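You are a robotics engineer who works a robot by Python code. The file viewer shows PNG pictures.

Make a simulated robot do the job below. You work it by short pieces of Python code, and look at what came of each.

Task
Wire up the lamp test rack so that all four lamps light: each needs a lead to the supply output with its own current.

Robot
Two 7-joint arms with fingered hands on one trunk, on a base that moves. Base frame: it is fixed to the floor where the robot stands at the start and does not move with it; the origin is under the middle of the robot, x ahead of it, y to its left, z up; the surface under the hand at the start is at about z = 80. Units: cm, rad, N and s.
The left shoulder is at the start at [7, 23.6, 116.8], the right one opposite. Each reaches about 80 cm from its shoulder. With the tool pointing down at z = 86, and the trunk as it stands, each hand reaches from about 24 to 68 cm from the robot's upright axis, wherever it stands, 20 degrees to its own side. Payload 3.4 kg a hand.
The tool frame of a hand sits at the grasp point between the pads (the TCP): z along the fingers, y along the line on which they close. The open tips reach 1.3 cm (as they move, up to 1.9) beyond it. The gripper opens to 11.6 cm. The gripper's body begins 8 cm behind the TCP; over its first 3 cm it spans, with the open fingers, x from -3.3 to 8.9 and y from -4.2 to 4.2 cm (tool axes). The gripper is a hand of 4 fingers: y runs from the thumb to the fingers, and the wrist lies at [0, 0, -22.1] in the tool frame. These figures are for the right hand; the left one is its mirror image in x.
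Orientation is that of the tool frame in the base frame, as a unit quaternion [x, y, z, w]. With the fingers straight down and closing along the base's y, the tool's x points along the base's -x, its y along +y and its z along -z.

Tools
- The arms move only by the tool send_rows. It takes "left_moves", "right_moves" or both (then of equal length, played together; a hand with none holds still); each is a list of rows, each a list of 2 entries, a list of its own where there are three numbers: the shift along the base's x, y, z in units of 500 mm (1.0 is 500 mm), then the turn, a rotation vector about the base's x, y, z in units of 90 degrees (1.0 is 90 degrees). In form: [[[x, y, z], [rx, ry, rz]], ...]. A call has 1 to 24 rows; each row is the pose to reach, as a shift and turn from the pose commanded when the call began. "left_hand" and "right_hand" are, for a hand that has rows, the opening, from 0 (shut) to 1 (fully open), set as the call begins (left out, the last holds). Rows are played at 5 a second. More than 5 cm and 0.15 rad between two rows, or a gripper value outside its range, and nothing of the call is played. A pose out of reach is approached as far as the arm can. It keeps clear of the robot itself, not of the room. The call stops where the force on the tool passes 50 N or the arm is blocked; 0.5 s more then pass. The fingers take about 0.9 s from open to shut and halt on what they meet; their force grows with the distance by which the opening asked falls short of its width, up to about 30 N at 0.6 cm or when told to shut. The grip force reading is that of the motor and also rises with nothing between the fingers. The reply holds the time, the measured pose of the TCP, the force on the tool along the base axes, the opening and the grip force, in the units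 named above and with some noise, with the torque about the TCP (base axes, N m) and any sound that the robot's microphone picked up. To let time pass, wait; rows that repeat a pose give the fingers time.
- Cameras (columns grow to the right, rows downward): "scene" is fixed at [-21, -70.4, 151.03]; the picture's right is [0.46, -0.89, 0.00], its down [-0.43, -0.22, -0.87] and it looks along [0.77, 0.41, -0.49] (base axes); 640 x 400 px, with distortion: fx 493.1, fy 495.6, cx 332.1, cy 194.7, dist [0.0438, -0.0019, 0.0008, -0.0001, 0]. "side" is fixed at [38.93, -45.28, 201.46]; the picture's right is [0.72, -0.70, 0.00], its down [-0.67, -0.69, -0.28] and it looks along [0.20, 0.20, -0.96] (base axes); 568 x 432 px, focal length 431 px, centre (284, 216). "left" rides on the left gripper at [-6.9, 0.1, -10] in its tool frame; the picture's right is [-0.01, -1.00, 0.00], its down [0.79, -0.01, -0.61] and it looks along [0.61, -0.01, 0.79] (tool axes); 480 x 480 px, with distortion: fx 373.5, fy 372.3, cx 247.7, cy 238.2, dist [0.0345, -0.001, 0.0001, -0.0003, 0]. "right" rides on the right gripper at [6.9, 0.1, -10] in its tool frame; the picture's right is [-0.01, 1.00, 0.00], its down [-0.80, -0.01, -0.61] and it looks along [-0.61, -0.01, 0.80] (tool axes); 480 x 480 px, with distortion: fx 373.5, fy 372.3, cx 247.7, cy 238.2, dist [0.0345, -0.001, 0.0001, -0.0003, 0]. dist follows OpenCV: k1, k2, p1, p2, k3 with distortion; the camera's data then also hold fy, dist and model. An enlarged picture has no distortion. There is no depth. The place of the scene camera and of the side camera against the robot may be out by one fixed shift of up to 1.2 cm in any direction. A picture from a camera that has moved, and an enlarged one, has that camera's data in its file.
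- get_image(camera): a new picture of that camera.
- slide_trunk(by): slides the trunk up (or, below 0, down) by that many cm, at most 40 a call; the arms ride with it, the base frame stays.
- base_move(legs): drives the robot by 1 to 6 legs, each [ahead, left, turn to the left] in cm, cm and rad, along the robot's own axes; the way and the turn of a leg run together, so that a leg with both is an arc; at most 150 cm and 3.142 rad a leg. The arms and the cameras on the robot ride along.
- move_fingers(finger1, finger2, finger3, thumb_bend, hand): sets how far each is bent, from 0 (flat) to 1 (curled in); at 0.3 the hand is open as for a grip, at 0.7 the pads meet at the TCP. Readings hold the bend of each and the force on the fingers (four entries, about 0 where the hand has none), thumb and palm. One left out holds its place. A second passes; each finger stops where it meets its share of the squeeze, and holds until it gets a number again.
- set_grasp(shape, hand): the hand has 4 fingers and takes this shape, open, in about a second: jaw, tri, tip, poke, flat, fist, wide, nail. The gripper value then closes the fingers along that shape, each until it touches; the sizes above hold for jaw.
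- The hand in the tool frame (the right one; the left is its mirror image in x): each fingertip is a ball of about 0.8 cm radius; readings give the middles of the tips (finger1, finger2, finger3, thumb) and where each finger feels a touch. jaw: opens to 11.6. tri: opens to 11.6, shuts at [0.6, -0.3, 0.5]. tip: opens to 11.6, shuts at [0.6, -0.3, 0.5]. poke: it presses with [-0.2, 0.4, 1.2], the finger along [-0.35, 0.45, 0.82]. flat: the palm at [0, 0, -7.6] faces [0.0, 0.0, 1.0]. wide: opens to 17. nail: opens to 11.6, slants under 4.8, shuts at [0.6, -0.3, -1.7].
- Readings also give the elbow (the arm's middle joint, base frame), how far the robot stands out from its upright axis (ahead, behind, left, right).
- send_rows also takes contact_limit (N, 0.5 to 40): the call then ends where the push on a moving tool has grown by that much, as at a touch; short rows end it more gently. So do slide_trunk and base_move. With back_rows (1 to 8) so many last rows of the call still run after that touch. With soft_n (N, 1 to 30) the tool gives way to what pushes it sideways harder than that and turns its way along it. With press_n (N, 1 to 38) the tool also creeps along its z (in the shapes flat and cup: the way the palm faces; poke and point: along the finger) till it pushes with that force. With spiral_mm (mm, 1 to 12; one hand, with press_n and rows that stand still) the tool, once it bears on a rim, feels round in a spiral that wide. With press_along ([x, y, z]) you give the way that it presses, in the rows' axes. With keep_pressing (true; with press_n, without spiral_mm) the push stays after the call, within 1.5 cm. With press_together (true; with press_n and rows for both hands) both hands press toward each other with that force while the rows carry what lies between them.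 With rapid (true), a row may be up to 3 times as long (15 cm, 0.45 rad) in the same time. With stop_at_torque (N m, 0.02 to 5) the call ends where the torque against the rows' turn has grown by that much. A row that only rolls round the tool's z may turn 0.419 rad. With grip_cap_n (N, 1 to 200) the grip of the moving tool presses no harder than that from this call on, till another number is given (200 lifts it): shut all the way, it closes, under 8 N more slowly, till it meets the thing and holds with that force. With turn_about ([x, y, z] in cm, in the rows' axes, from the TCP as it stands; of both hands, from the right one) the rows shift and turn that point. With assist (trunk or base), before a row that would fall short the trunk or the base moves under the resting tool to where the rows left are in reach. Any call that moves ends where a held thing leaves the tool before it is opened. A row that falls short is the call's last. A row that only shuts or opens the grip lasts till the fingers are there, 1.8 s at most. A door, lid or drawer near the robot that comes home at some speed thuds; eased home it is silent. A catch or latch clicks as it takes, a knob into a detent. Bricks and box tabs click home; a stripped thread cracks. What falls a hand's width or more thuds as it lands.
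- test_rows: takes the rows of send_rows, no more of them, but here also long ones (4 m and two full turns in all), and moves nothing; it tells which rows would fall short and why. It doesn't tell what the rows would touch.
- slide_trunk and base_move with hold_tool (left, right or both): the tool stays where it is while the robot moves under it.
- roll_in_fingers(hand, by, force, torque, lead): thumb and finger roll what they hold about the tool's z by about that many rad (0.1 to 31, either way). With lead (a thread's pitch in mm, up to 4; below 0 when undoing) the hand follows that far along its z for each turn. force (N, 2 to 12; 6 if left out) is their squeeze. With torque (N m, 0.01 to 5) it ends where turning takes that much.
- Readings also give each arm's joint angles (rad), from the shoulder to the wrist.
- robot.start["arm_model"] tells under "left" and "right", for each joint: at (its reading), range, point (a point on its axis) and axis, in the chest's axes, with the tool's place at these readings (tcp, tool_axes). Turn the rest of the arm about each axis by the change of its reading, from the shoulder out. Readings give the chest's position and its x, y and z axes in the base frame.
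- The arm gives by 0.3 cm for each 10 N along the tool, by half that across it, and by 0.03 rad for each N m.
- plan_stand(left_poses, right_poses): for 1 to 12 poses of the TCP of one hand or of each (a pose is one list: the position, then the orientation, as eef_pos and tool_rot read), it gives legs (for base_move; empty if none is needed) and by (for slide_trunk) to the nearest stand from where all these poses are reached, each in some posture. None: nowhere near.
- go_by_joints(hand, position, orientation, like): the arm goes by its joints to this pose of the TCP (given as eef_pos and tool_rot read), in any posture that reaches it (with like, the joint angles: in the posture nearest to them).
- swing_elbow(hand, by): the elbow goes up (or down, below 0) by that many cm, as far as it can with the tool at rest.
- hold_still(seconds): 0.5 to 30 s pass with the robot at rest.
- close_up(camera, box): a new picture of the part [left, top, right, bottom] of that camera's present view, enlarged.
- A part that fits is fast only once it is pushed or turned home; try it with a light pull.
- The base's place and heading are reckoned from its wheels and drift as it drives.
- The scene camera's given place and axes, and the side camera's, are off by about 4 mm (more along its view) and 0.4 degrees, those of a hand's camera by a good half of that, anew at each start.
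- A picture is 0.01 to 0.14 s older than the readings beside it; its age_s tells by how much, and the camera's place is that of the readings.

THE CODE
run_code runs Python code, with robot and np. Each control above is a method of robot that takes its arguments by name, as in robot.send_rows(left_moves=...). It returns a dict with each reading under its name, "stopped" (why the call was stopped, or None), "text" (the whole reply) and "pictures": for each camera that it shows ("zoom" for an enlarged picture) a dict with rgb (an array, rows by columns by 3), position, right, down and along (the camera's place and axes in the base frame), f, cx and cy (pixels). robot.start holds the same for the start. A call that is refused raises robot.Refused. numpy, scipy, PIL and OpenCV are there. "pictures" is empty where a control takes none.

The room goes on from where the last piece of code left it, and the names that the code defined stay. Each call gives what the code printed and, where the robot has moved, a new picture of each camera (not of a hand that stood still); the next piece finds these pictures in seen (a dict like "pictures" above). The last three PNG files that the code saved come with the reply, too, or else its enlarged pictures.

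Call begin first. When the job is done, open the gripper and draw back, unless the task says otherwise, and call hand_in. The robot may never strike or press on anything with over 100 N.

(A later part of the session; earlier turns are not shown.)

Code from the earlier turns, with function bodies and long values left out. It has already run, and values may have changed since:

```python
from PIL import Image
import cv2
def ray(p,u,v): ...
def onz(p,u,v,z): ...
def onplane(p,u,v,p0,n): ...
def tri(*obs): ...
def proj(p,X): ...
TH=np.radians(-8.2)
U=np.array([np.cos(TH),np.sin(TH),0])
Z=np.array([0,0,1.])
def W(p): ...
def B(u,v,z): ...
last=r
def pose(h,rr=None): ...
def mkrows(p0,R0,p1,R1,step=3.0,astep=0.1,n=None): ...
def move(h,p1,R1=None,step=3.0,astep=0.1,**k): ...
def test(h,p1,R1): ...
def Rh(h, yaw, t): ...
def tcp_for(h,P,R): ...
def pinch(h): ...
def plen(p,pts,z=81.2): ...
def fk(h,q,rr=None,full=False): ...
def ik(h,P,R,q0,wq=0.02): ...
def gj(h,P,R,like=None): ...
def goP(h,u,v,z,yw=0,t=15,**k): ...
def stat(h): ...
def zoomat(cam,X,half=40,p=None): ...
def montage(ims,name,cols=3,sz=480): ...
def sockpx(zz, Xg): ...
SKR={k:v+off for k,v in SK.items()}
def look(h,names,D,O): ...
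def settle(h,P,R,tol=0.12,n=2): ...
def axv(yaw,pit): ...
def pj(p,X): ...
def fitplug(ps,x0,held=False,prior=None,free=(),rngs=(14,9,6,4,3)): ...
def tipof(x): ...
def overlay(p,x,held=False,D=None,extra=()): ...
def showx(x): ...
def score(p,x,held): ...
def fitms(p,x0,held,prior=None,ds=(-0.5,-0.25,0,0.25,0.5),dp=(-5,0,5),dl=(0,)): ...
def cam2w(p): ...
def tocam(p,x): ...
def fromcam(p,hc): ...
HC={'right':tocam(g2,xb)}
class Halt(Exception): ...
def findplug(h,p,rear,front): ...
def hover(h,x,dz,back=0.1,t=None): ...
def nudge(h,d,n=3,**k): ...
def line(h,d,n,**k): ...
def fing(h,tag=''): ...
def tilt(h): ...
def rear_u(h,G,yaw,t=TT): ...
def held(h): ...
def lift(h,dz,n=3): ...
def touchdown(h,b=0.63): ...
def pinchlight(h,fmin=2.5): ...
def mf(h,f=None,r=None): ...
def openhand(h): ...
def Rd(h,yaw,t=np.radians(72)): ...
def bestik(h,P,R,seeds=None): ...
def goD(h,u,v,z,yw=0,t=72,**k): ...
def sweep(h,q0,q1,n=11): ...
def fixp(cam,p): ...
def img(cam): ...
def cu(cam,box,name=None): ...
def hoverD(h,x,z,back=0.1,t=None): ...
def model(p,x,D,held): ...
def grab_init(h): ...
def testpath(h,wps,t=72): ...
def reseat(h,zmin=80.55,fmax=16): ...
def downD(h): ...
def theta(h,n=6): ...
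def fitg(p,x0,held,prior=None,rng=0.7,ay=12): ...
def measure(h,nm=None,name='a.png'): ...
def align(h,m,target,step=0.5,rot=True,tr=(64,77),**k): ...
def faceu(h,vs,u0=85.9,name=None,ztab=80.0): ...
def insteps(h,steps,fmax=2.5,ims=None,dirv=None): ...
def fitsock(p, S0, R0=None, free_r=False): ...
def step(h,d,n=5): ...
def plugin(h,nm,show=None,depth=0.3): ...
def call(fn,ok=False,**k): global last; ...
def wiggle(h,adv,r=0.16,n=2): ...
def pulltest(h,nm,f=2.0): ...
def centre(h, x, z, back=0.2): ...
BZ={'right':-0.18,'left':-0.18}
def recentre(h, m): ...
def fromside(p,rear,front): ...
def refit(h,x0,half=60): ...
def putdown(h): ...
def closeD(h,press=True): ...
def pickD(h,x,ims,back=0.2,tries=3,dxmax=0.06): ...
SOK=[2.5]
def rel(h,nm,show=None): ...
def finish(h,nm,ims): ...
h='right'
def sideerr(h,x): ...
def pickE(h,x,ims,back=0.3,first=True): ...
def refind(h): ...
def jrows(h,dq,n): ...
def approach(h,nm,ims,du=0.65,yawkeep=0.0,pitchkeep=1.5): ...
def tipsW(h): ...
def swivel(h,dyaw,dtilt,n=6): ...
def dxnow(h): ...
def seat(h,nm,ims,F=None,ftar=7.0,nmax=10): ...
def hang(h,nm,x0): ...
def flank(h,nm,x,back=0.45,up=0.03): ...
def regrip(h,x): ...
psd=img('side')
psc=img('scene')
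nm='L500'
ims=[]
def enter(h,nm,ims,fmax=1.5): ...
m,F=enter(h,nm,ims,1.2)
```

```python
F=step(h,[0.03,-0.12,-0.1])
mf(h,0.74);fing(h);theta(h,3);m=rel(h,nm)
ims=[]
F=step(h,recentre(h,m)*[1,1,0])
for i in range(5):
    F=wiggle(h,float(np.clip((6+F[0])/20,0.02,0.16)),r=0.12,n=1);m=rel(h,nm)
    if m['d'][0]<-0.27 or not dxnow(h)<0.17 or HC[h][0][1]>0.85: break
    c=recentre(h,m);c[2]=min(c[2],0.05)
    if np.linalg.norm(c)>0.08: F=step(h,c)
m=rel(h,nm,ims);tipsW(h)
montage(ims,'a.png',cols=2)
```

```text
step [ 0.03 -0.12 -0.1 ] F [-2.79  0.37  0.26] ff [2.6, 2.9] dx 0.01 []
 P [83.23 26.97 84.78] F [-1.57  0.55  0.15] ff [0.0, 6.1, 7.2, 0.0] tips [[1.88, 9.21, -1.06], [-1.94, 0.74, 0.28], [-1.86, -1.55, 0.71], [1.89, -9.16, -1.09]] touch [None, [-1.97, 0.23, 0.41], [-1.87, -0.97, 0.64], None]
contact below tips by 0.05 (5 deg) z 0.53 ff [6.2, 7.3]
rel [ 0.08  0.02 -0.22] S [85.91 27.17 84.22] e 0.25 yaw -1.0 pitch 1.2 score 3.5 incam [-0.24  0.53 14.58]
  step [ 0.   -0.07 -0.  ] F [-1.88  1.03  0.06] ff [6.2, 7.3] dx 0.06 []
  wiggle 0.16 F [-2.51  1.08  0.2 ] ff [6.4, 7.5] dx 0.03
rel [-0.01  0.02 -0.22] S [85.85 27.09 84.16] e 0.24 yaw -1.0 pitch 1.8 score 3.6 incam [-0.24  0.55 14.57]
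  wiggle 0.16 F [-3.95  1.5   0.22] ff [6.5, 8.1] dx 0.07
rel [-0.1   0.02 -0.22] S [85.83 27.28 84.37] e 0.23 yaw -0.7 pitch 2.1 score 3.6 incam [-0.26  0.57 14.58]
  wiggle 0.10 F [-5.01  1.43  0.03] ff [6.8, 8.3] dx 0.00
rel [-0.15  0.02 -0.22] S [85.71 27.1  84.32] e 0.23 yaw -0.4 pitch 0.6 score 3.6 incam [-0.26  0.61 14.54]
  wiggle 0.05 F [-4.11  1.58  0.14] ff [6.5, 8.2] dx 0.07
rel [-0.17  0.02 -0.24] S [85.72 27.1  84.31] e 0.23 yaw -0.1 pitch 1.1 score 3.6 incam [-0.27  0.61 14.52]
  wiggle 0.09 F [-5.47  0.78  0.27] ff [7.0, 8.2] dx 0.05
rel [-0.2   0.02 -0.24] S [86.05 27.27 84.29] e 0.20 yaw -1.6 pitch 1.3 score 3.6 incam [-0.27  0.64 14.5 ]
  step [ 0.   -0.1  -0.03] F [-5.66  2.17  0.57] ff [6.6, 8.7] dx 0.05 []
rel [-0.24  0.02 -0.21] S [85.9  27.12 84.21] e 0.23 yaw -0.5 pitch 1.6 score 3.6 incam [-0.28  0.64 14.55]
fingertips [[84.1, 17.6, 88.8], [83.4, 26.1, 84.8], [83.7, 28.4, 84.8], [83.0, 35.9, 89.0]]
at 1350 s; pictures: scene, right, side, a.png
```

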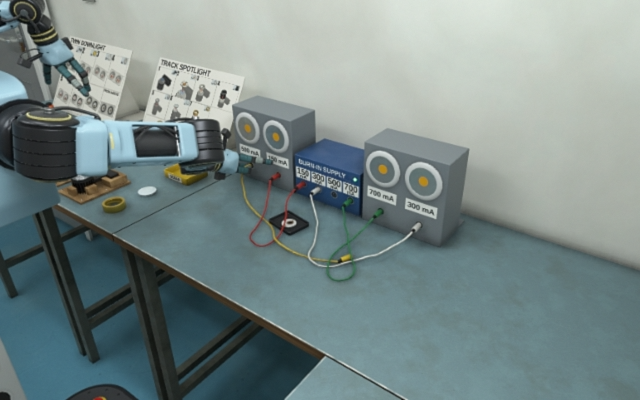

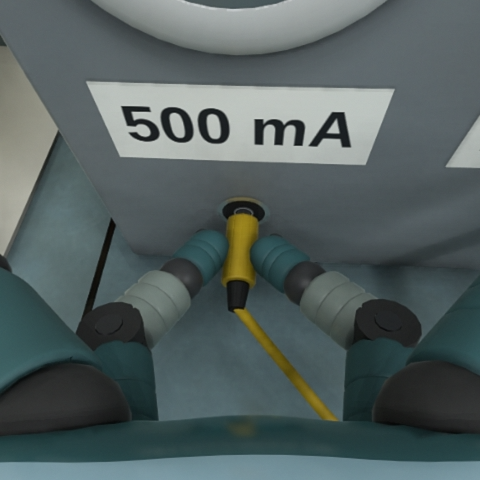

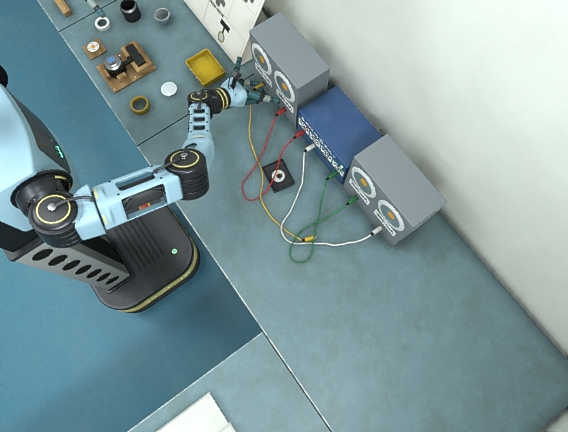

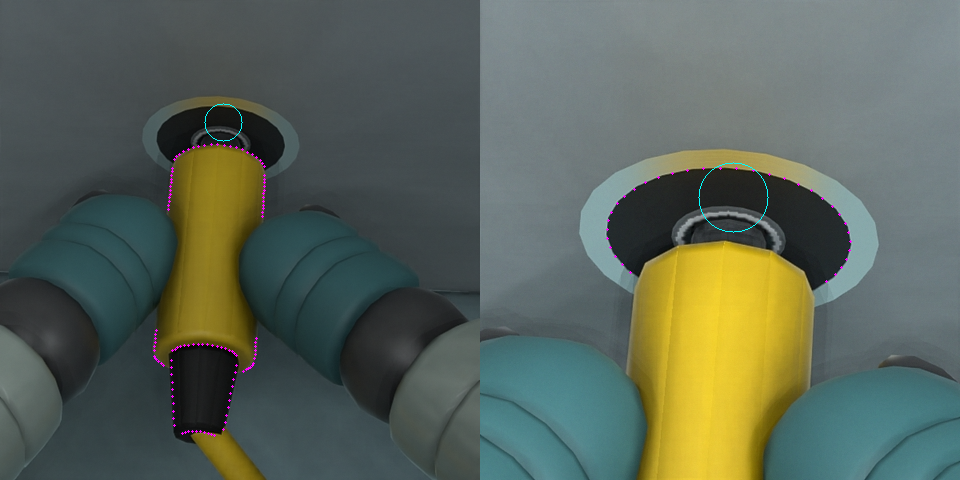

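```python
ims=[]
F=step(h,[0,0.1,0])
def recentre(h,m):
    # side step that turns the plug square about its pin
    return np.array([0,np.clip(m['x'][3]-TH-YB[0],-0.08,0.08)*2.5,np.clip(m['x'][4]-0.035,-0.08,0.08)*2.5])
YB=[-0.01]
m,sn=seat(h,nm,ims,F,ftar=7.0,nmax=7);tipsW(h);fing(h);stat(h)
montage(ims,'a.png',cols=2)
```

```text
step [0.  0.1 0. ] F [-5.81  1.45  0.63] ff [7.0, 8.4] dx 0.04 []
  wiggle 0.06 F [-4.63  0.45  0.38] ff [7.0, 7.7] dx 0.08
rel [-0.27  0.02 -0.24] S [85.82 27.25 84.39] e 0.23 yaw -1.0 pitch 4.6 score 3.6 incam [-0.28  0.66 14.51]
  wiggle 0.12 F [-5.82  0.61  0.29] ff [6.9, 7.3] dx 0.13
rel [-0.32  0.02 -0.24] S [85.88 27.17 84.24] e 0.24 yaw -1.7 pitch 5.3 score 3.6 incam [-0.29  0.73 14.52]
  wiggle 0.06 F [-4.42  1.19 -0.06] ff [6.2, 7.3] dx 0.13
rel [-0.41  0.02 -0.23] S [85.87 27.18 84.32] e 0.20 yaw -0.7 pitch 3.8 score 3.6 incam [-0.31  0.76 14.55]
  wiggle 0.13 F [-4.2  -0.02  0.11] ff [6.8, 7.0] dx 0.10
rel [-0.52  0.03 -0.21] S [85.87 27.15 84.35] e 0.22 yaw -1.5 pitch 5.1 score 3.6 incam [-0.31  0.79 14.58]
SOUND ['heard: snap']
  wiggle 0.14 F [-5.53  1.47  0.1 ] ff [6.4, 7.7] dx 0.11
rel [-0.58  0.03 -0.25] S [85.9  27.29 84.21] e 0.24 yaw -0.9 pitch 5.3 score 3.7 incam [-0.32  0.83 14.52]
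  wiggle 0.07 F [-4.5   0.77  1.45] ff [6.7, 7.6] dx 0.12
rel [-0.66  0.03 -0.25] S [85.91 27.26 84.19] e 0.25 yaw -0.5 pitch 6.5 score 3.8 incam [-0.32  0.83 14.51]
rel [-0.66  0.03 -0.25] S [85.91 27.26 84.19] e 0.26 yaw -0.5 pitch 6.6 score 3.8 incam [-0.32  0.83 14.52]
snapped True
fingertips [[84.7, 17.6, 88.9], [84.0, 26.1, 84.9], [84.3, 28.4, 84.7], [83.7, 35.9, 89.0]]
 P [84.23 26.81 84.82] F [-4.5   0.77  1.45] ff [0.0, 6.7, 7.6, 0.1] tips [[1.88, 9.21, -1.06], [-1.94, 0.72, 0.19], [-1.9, -1.55, 0.72], [1.89, -9.16, -1.09]] touch [None, [-2.05, 0.16, 0.36], [-2.0, -0.99, 0.68], None]
right P [84.23 26.81 84.82] q [1.312, 0.188, -1.983, 1.194, 0.026, -0.918, -2.768] F [-4.9, 1.2, 0.9] elbow [ 48.95   3.75 110.16] chest z 118.4
at 1376 s; pictures: scene, right, side, a.png
```

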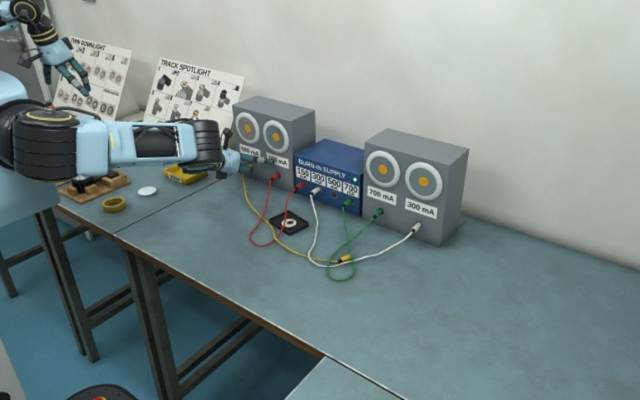

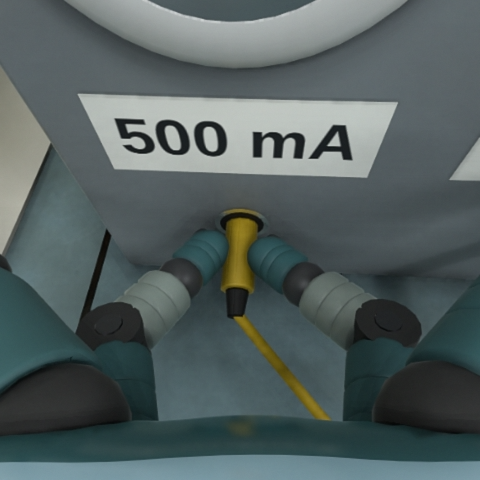

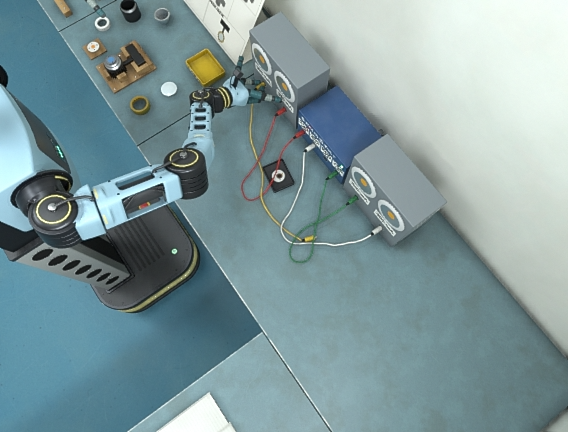

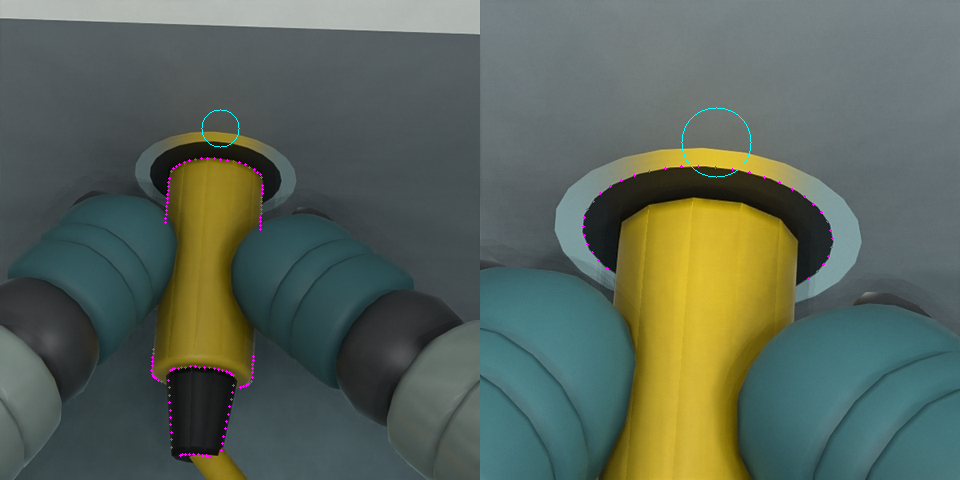

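```python
ims=[]
r=finish(h,nm,ims);stat(h)
montage(ims,'a.png',cols=2)
goD(h,76,24,93,0,t=68,step=1.5,astep=0.08,ok=True);stat(h)
ps=cu('side',[205,100,365,280],'b.png')
psc=cu('scene',[220,170,400,300],'c.png')
```

```text
wiggle 0.10 F [-5.77  1.06  1.89] ff [6.6, 8.0] dx 0.10
rel [-0.71  0.03 -0.22] S [85.84 27.23 84.35] e 0.22 yaw -0.5 pitch 5.2 score 3.8 incam [-0.33  0.87 14.54]
  step [-0.15  0.    0.  ] F [-4.79  0.33  1.25] ff [6.8, 7.4] dx 0.10 []
  step [-0.15  0.    0.  ] F [-3.03  0.44  0.9 ] ff [6.6, 6.9] dx 0.11 []
  step [-0.08  0.    0.  ] F [0.48 0.78 2.49] ff [6.2, 6.7] dx 0.13 []
  step [-0.08  0.    0.  ] F [1.83 0.48 2.17] ff [5.7, 6.3] dx 0.02 []
rel [-0.69  0.02 -0.25] S [85.9  27.21 84.27] e 0.25 yaw -0.5 pitch 5.8 score 3.7 incam [-0.29  0.77 14.58]
  step [0.12 0.   0.  ] F [0.01 1.28 2.39] ff [6.0, 7.2] dx 0.15 []
  step [0.12 0.   0.  ] F [-1.36  1.46  2.26] ff [6.2, 7.3] dx 0.12 []
  step [0.12 0.   0.  ] F [-2.75  0.78  1.03] ff [6.2, 6.7] dx 0.07 []
  step [-0.06  0.    0.  ] F [-2.44  0.87  2.07] ff [6.2, 7.2] dx 0.08 []
plug C [84.23 27.22 84.43] yaw -0.1 pitch 4.6 score 4.1 S [85.91 27.24 84.33] rel [-0.61  0.02 -0.29] gap -0.06
right P [81.07 26.83 86.77] q [1.361, 0.279, -1.979, 1.436, 0.035, -1.061, -2.782] F [0.4, -0.1, 0.1] elbow [ 48.76   1.18 111.7 ] chest z 118.52
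right P [75.9  23.87 93.07] q [1.484, 0.457, -1.951, 1.829, 0.112, -1.3, -2.831] F [0.0, 0.5, 0.3] elbow [ 48.27  -3.49 115.21] chest z 118.45
at 1392 s; pictures: scene, right, side, a.png, b.png, c.png
```

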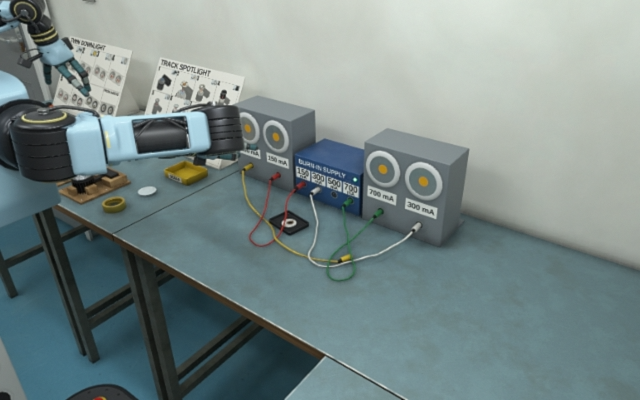

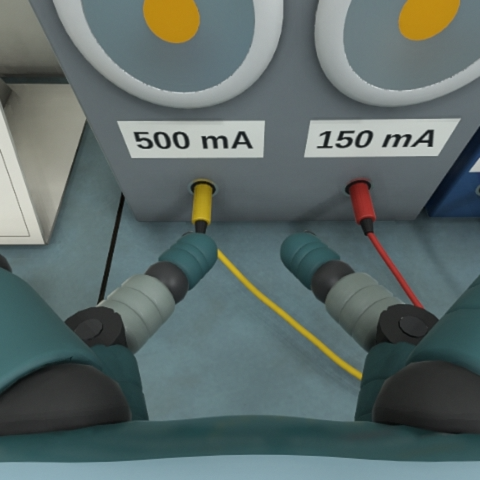

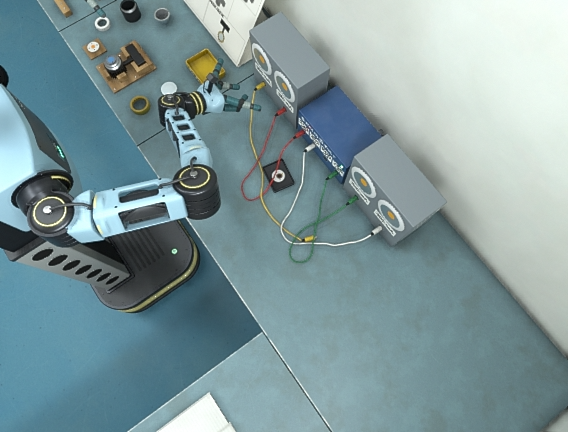

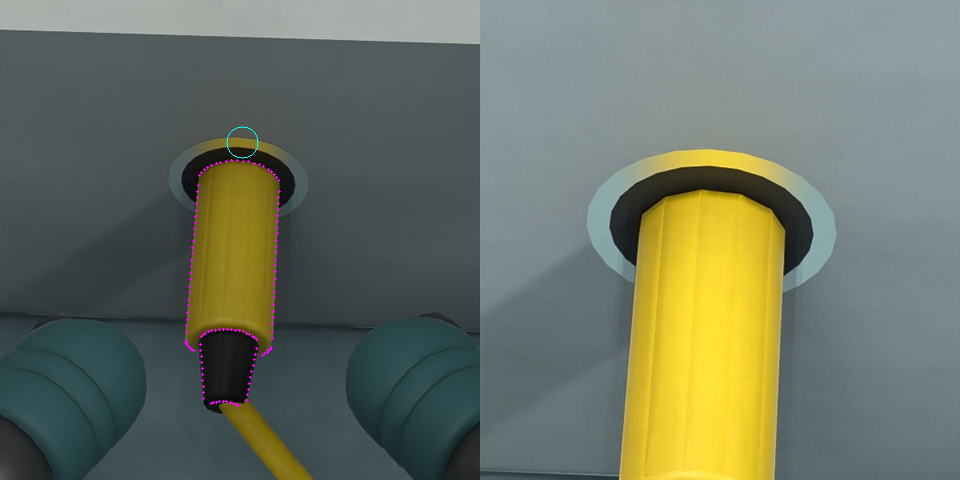

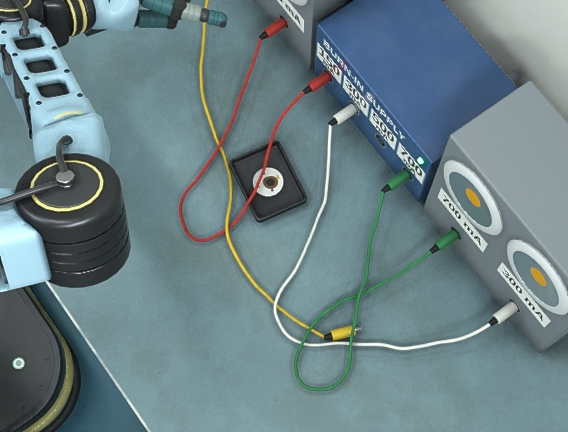

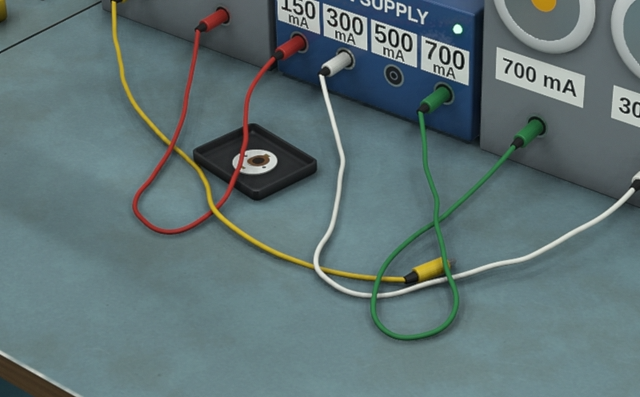

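```python
rr=call('base_move',legs=[[-5,0,0]],ok=True);print('chest',W(last['chest position']))
goD(h,61,-9,92,0,t=55,step=2,astep=0.08,ok=True);stat(h)
p=img(h);Image.fromarray(cv2.resize(p['rgb'],(960,960))).save('a.png')
for t in (50,44): testpath(h,[(66,-9,84,0),(66,-9,80.85,0),(61,-9,80.85,0),(55,-3,80.85,0)],t=t)
for yw in (-40,-55,-70):
    R=Rd(h,TH+np.radians(yw),np.radians(72));q,e=ik(h,tcp_for(h,B(58,-7.5,81),R),R,np.array([1.4,0.5,-2.1,2,-0.3,-1.6,-2.5]));print(yw,np.round(q,2),round(e,2))
```

```text
chest [ 11.32  30.13 118.33]
NEW {'right hand out of reach, approached as far as the arm can': 'row 14 (row 14: joint 3, 7 at its end (1 is at the shoulder); short by 0.8 cm and 0.0 rad)'}
off by 8.42 0.06
right P [63.44 -0.91 92.19] q [1.997, 1.349, -2.496, 2.217, 0.087, -0.766, -3.03] F [1.1, -0.5, -0.2] elbow [ 25.67 -20.04 119.72] chest z 118.69
every row is in reach
right fingertips at the last pose, as now bent (base frame): [[53.8, -20.1, 84.8], [53.6, -12.7, 80.8], [54.2, -8.8, 80.8], [56.5, -1.9, 84.7]]
right hand would fall short: row 1, 3, 4 (row 1: joint 3, 7 at its end (1 is at the shoulder); short by 10.0 cm and 0.227 rad; another posture of the arm reaches the last pose; with assist the robot looks for a place from which the rows are in reach)
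right fingertips at the last pose, as now bent (base frame): [[54.2, -20.1, 84.6], [53.6, -12.7, 80.8], [54.2, -8.8, 80.8], [56.9, -1.9, 84.6]]
-40 [ 0.93  1.02 -1.84  1.92 -0.28 -1.63 -2.5 ] 0.0
-55 [ 1.03  0.85 -1.88  1.79 -0.01 -1.84 -2.4 ] 0.0
-70 [ 1.31  0.6  -2.2   1.6   0.53 -1.89 -2.11] 0.0
at 1398 s; pictures: scene, right, left, side, a.png
```

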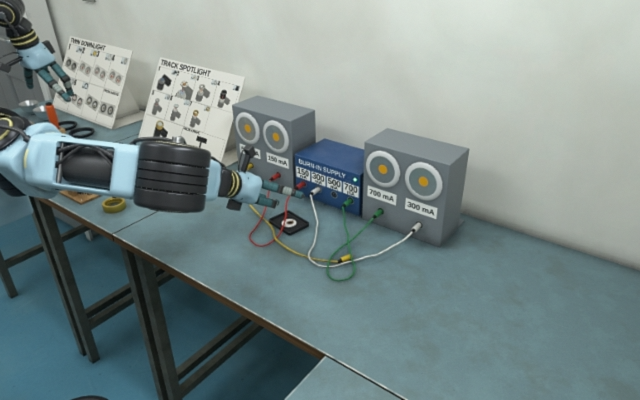

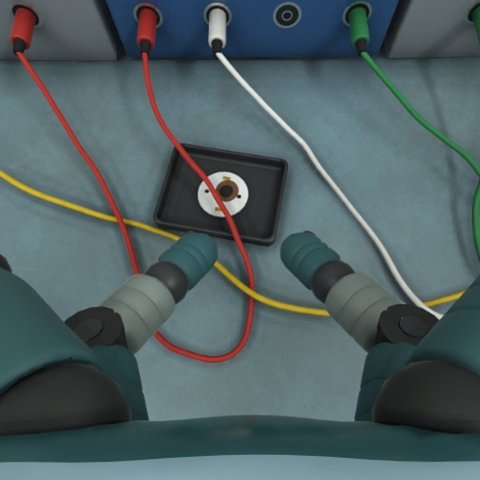

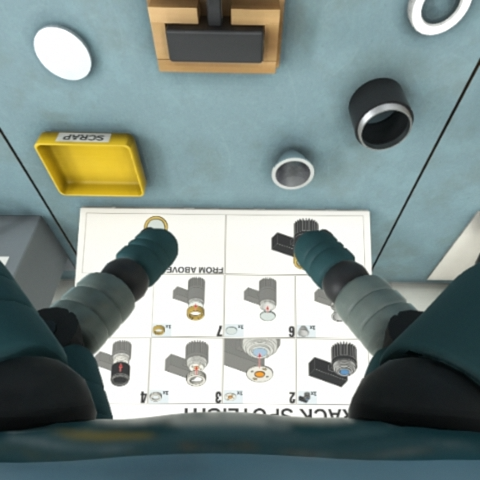

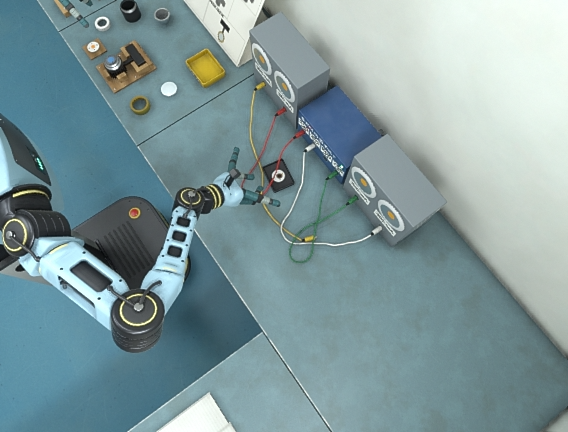

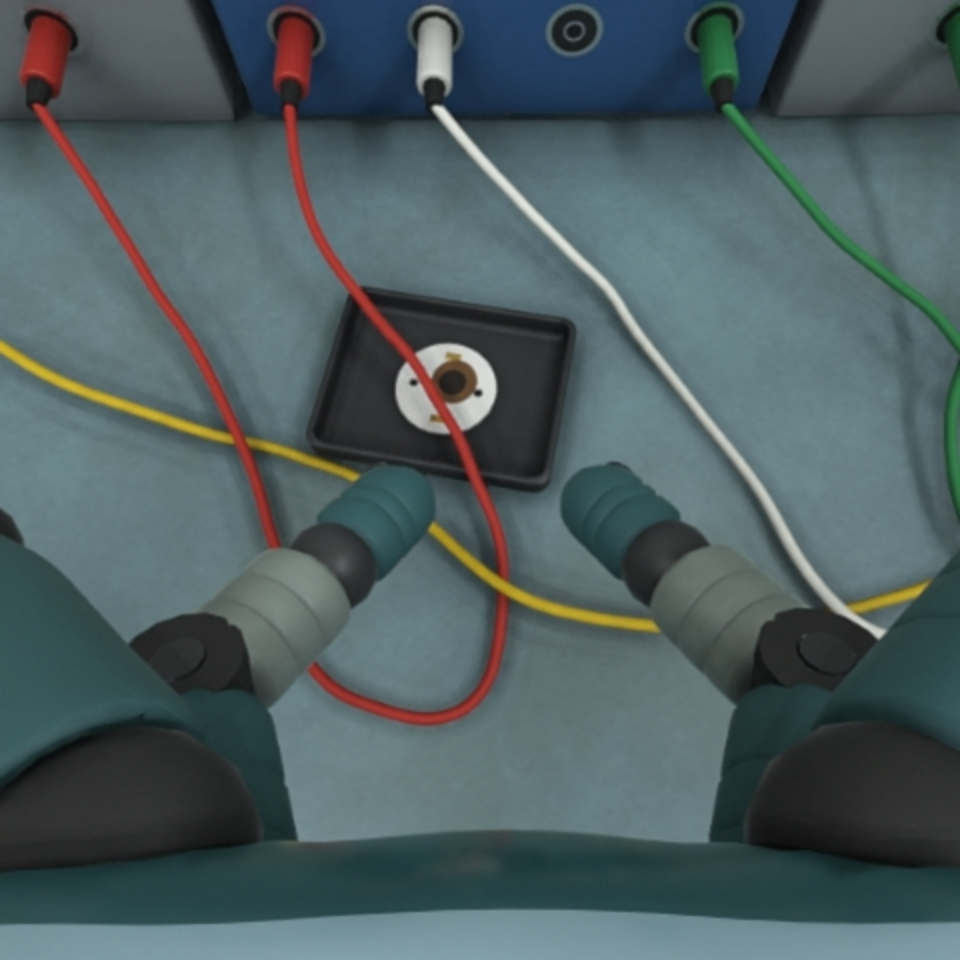

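```python
for nme,pts in dict(yellow=[(235,438),(500,588),(600,618),(660,625),(860,608),(930,587)],red=[(503,560),(490,690),(430,718),(330,675)],white=[(760,490),(800,570),(870,630)],tray=[(310,440),(545,490),(575,322),(362,288)]).items():
    print(nme,[np.round(W(onz(p,a/2,b/2,80.25 if nme!='tray' else 81.2))[:2],1).tolist() for a,b in pts])
goD(h,62,-4,86,0,t=60,step=1.5,astep=0.08,ok=True);stat(h)
call('slide_trunk',by=6,hold_tool='right',ok=True);stat(h)
for t in (48,42): testpath(h,[(66,-7,84,0),(66,-7,80.85,0),(60,-7,80.85,0),(55,-3,80.85,0)],t=t)
```

```text
yellow [[70.2, 8.8], [64.5, -1.0], [63.4, -4.3], [63.2, -6.3], [63.8, -13.1], [64.5, -15.5]]
red [[65.5, -1.1], [61.1, -0.6], [60.3, 1.3], [61.6, 4.6]]
white [[68.0, -10.3], [65.1, -11.3], [63.0, -13.2]]
tray [[69.7, 5.8], [67.7, -2.6], [74.5, -3.9], [76.1, 4.3]]
right P [61.93 -3.99 85.98] q [1.648, 1.412, -2.328, 2.124, -0.234, -0.702, -2.852] F [0.0, 0.0, 0.1] elbow [ 24.21 -20.32 116.56] chest z 117.96
right P [61.73 -4.1  85.8 ] q [1.47, 1.25, -2.337, 1.962, -0.459, -0.756, -2.564] F [0.6, -0.5, 0.2] elbow [ 28.29 -18.91 120.72] chest z 123.88
every row is in reach
right fingertips at the last pose, as now bent (base frame): [[54.2, -20.1, 84.9], [53.9, -12.7, 81.0], [54.4, -8.8, 81.0], [56.8, -1.9, 84.9]]
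every row is in reach
right fingertips at the last pose, as now bent (base frame): [[54.6, -20.1, 84.7], [53.9, -12.7, 81.0], [54.4, -8.8, 81.0], [57.2, -1.9, 84.8]]
at 1401 s; pictures: scene, right, left, side
```

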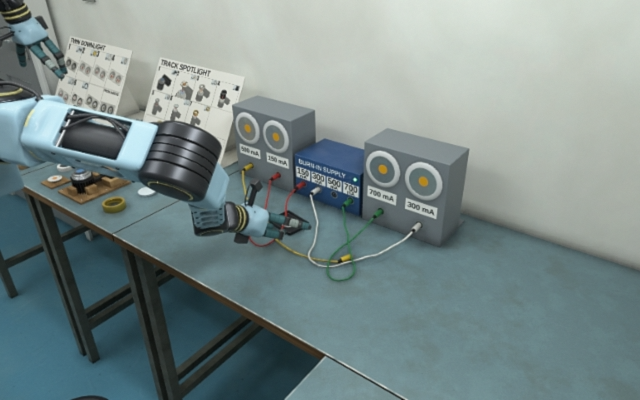

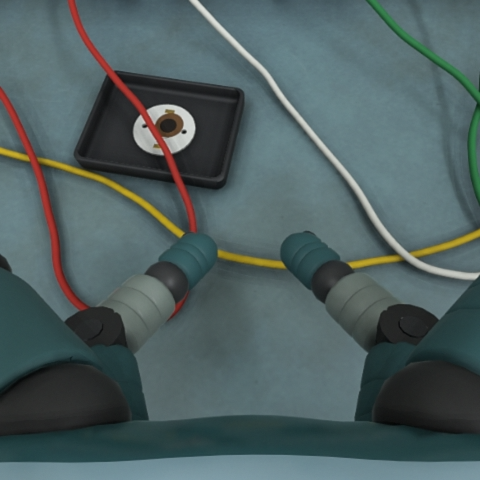

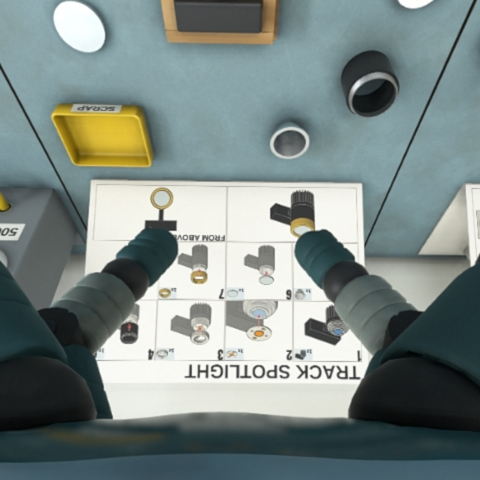

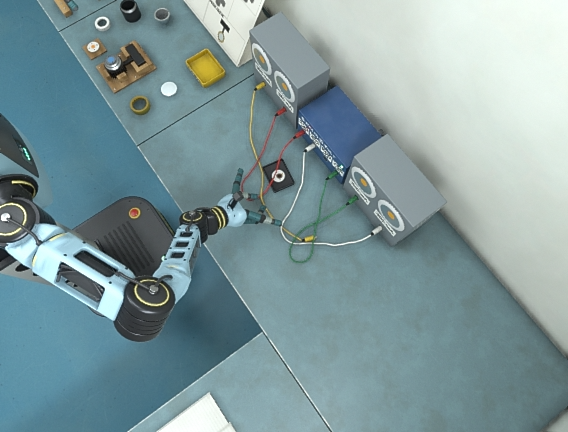

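```python
mf(h,0.68)
goD(h,65.4,-7.3,83.5,0,t=43,step=1.2,astep=0.07,ok=True);stat(h)
goD(h,65.4,-7.3,81.6,0,t=43,step=0.8,ok=True)
im0=img(h)['rgb']
line(h,-Z*1.2,8,contact_limit=1.5);fing(h)
nudge(h,Z*0.05,3,ok=True);fing(h)
line(h,B(-2.6,0.3,0),6,contact_limit=4);fing(h)
im1=img(h)['rgb']
line(h,B(-3.8,3.5,0),10,contact_limit=4);fing(h);stat(h)
im2=img(h)['rgb']
montage([im0,im1,im2],'a.png',cols=3)
psc=cu('scene',[220,190,400,300],'c.png')
```

```text
right P [65.66 -7.36 83.53] q [1.679, 1.082, -2.468, 1.693, 0.201, -0.412, -2.955] F [0.1, -0.9, -0.4] elbow [ 32.25 -17.18 123.36] chest z 124.02
STOPPED send_rows stopped in row 7 (right hand): the force on the tool changed by as muc
 P [65.24 -7.14 80.97] F [-0.68  0.51  0.4 ] ff [0.1, 0.0, 0.0, 0.1] tips [[1.88, 9.21, -1.06], [-1.94, 1.14, 0.54], [-1.88, -1.02, 0.39], [1.89, -9.16, -1.09]] touch None
 P [65.33 -7.14 80.96] F [ 0.11  0.08 -0.07] ff [0.1, 0.0, 0.0, 0.0] tips [[1.88, 9.21, -1.06], [-1.94, 1.14, 0.54], [-1.88, -1.02, 0.39], [1.89, -9.16, -1.09]] touch None
 P [62.64 -6.81 81.07] F [0.86 0.33 0.2 ] ff [0.0, 0.0, 0.0, 0.0] tips [[1.88, 9.21, -1.06], [-1.94, 1.14, 0.54], [-1.88, -1.02, 0.39], [1.89, -9.16, -1.09]] touch None
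 P [58.87 -3.35 81.02] F [ 0.79 -0.59 -0.3 ] ff [0.0, 0.0, 0.0, 0.0] tips [[1.88, 9.21, -1.06], [-1.94, 1.14, 0.54], [-1.88, -1.02, 0.39], [1.89, -9.16, -1.09]] touch None
right P [58.87 -3.35 81.02] q [1.522, 1.168, -2.389, 1.911, -0.012, -0.621, -2.84] F [0.7, -0.7, -0.3] elbow [ 30.   -17.87 121.47] chest z 124.02
at 1412 s; pictures: scene, right, side, a.png, c.png
```

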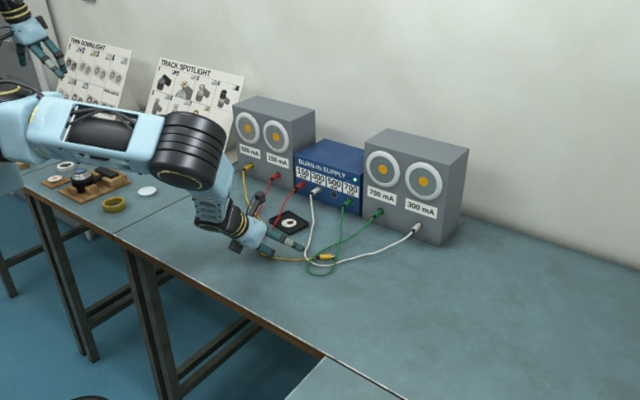

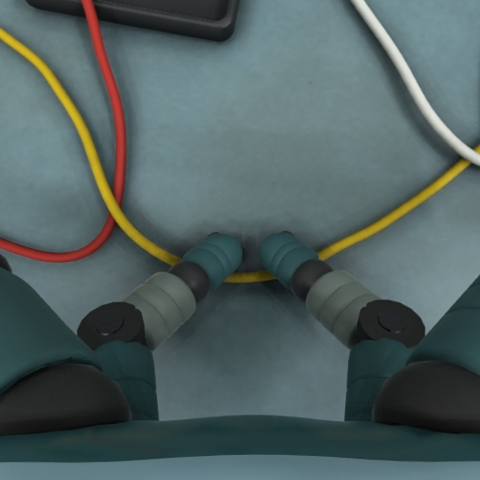

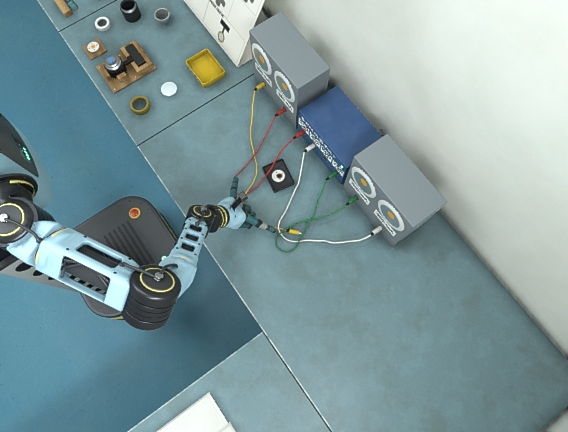

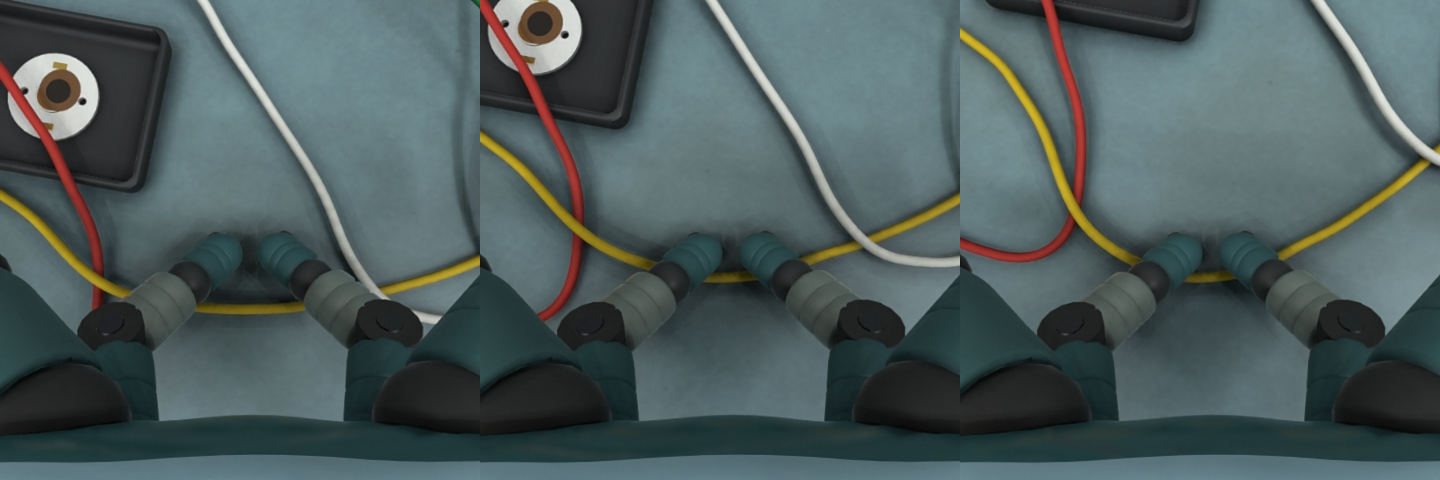

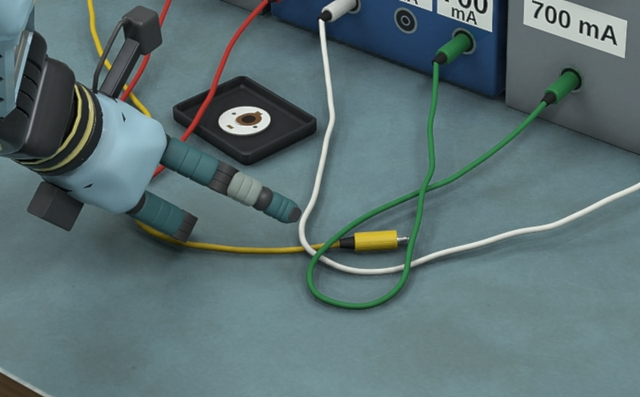

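```python
line(h,B(-5.0,4.6,0),14,contact_limit=3);fing(h);stat(h)
im2=img(h)['rgb']
psc=cu('scene',[220,190,400,300],'c.png')
ps=cu('side',[205,100,365,280],'b.png')
```

```text
P [53.95  1.2  81.08] F [ 0.33 -0.16  0.8 ] ff [0.0, 0.0, 0.0, 0.0] tips [[1.88, 9.21, -1.06], [-1.94, 1.14, 0.54], [-1.88, -1.02, 0.39], [1.89, -9.16, -1.09]] touch None
right P [53.95  1.2  81.08] q [1.415, 1.18, -2.346, 2.103, -0.094, -0.836, -2.806] F [0.3, -0.2, 0.8] elbow [ 29.4  -18.39 120.3 ] chest z 124.02
at 1416 s; pictures: scene, right, side, c.png, b.png
```

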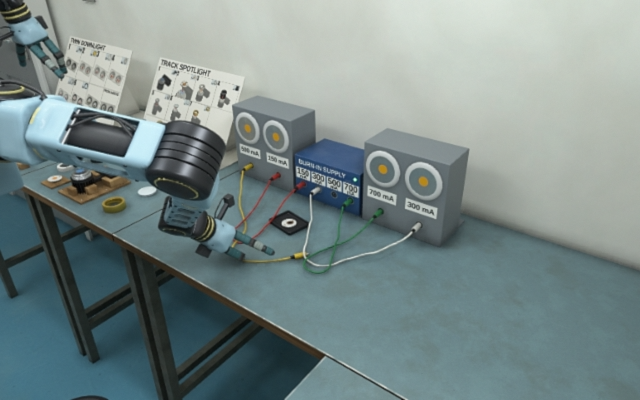

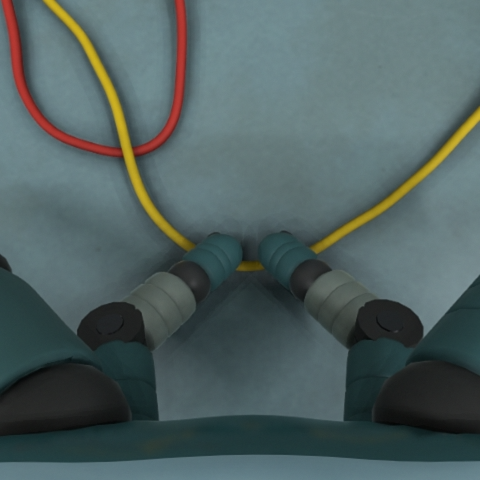

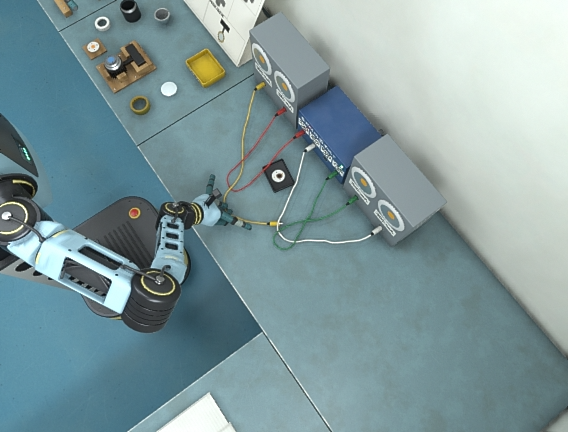

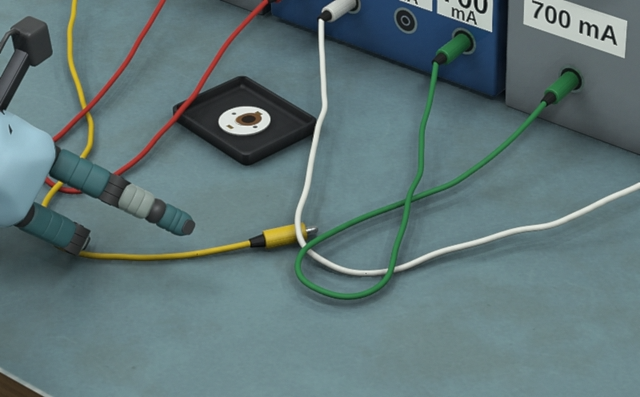

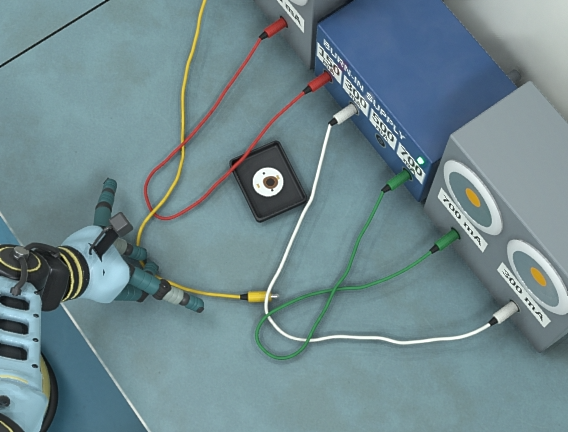

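```python
line(h,B(-3.3,3.5,0),10,contact_limit=3);fing(h);stat(h)
psc=cu('scene',[200,190,380,300],'c.png')
ps=cu('side',[195,120,355,280],'b.png')
```

```text
P [50.62  4.69 81.05] F [ 0.95 -0.27  0.7 ] ff [0.0, 0.0, 0.1, 0.0] tips [[1.88, 9.21, -1.06], [-1.94, 1.14, 0.54], [-1.88, -1.02, 0.39], [1.89, -9.16, -1.09]] touch None
right P [50.62  4.69 81.05] q [1.342, 1.129, -2.339, 2.204, -0.145, -1.0, -2.758] F [0.9, -0.4, 0.7] elbow [ 30.61 -17.37 118.86] chest z 124.02
at 1418 s; pictures: scene, right, side, c.png, b.png
```

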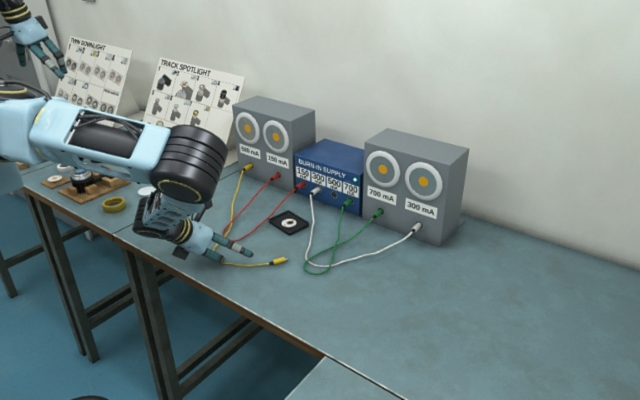

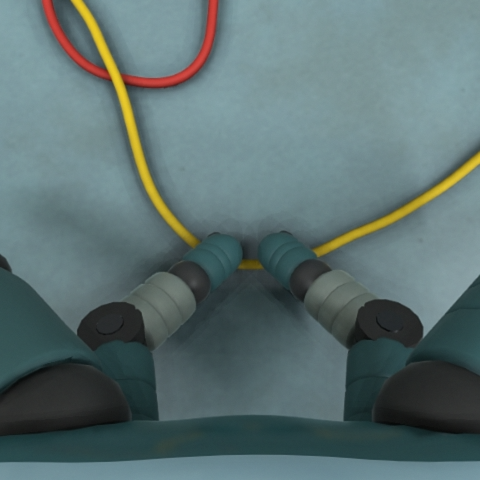

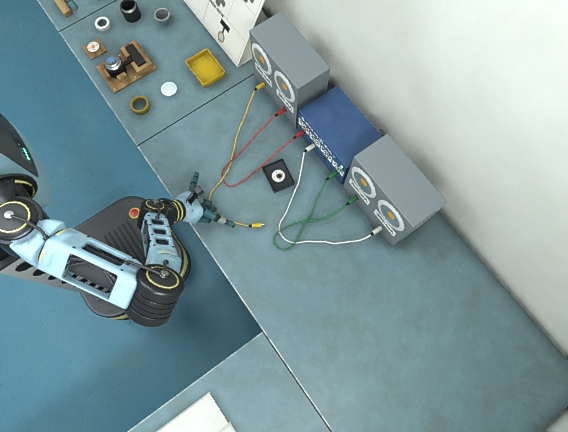

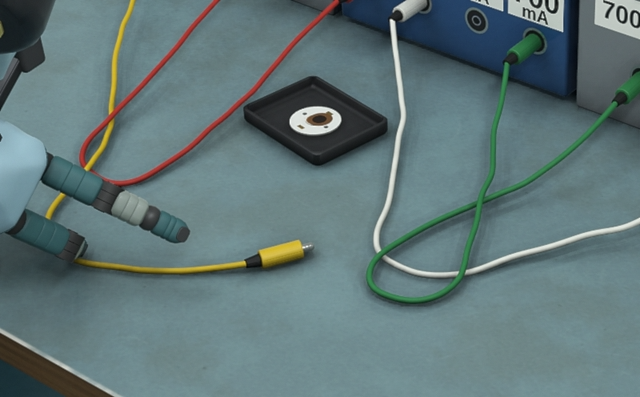

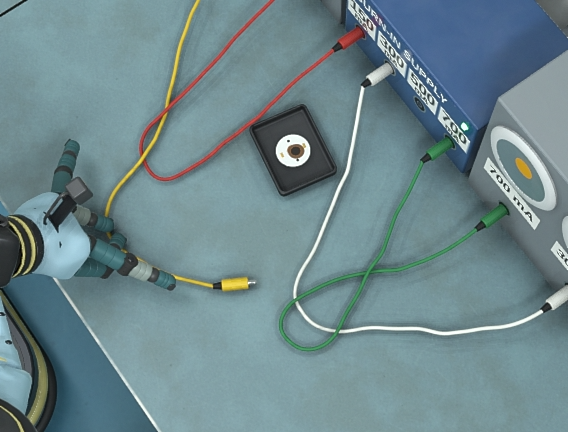

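```python
line(h,B(1.0,0,0.8),3,ok=True);line(h,Z*3.5,3,ok=True)
mf(h,0.61)
ps=cu('side',[235,205,295,250],'b.png')
ps0=cu('side',[195,120,355,280])
xy=fromside(ps0,(222,285),(247,283));print(showx(xy))
TD=np.radians(72)
c=W(xy[:3]);yw=np.degrees(xy[3]-TH);a=W(axv(xy[3],0))
testpath(h,[(c[0]-2*a[0],c[1]-2*a[1],86,yw),(c[0],c[1],80.7,yw)],t=72)
goD(h,c[0]-2*a[0],c[1]-2*a[1],86,yw,t=72,step=1.2,astep=0.07,ok=True);stat(h)
p=img(h)
x,g=refit(h,xy);montage([p['rgb'],overlay(g,x)],'a.png',cols=2)
```

```text
C [58.37 -8.35 80.62] yaw -31.2 pitch 0.0
every row is in reach
right fingertips at the last pose, as now bent (base frame): [[50.5, -23.5, 84.8], [55.2, -18.3, 80.7], [57.8, -15.0, 80.7], [62.1, -9.3, 84.8]]
right P [56.74 -7.32 86.09] q [1.133, 1.086, -2.162, 2.005, -0.37, -1.545, -2.393] F [0.0, -0.3, 1.2] elbow [ 30.5  -16.62 116.43] chest z 124.15
on table C [57.2  -8.8  80.62] yaw -16.9 pitch -0.1 score 1.25
at 1425 s; pictures: scene, right, side, b.png, a.png
```

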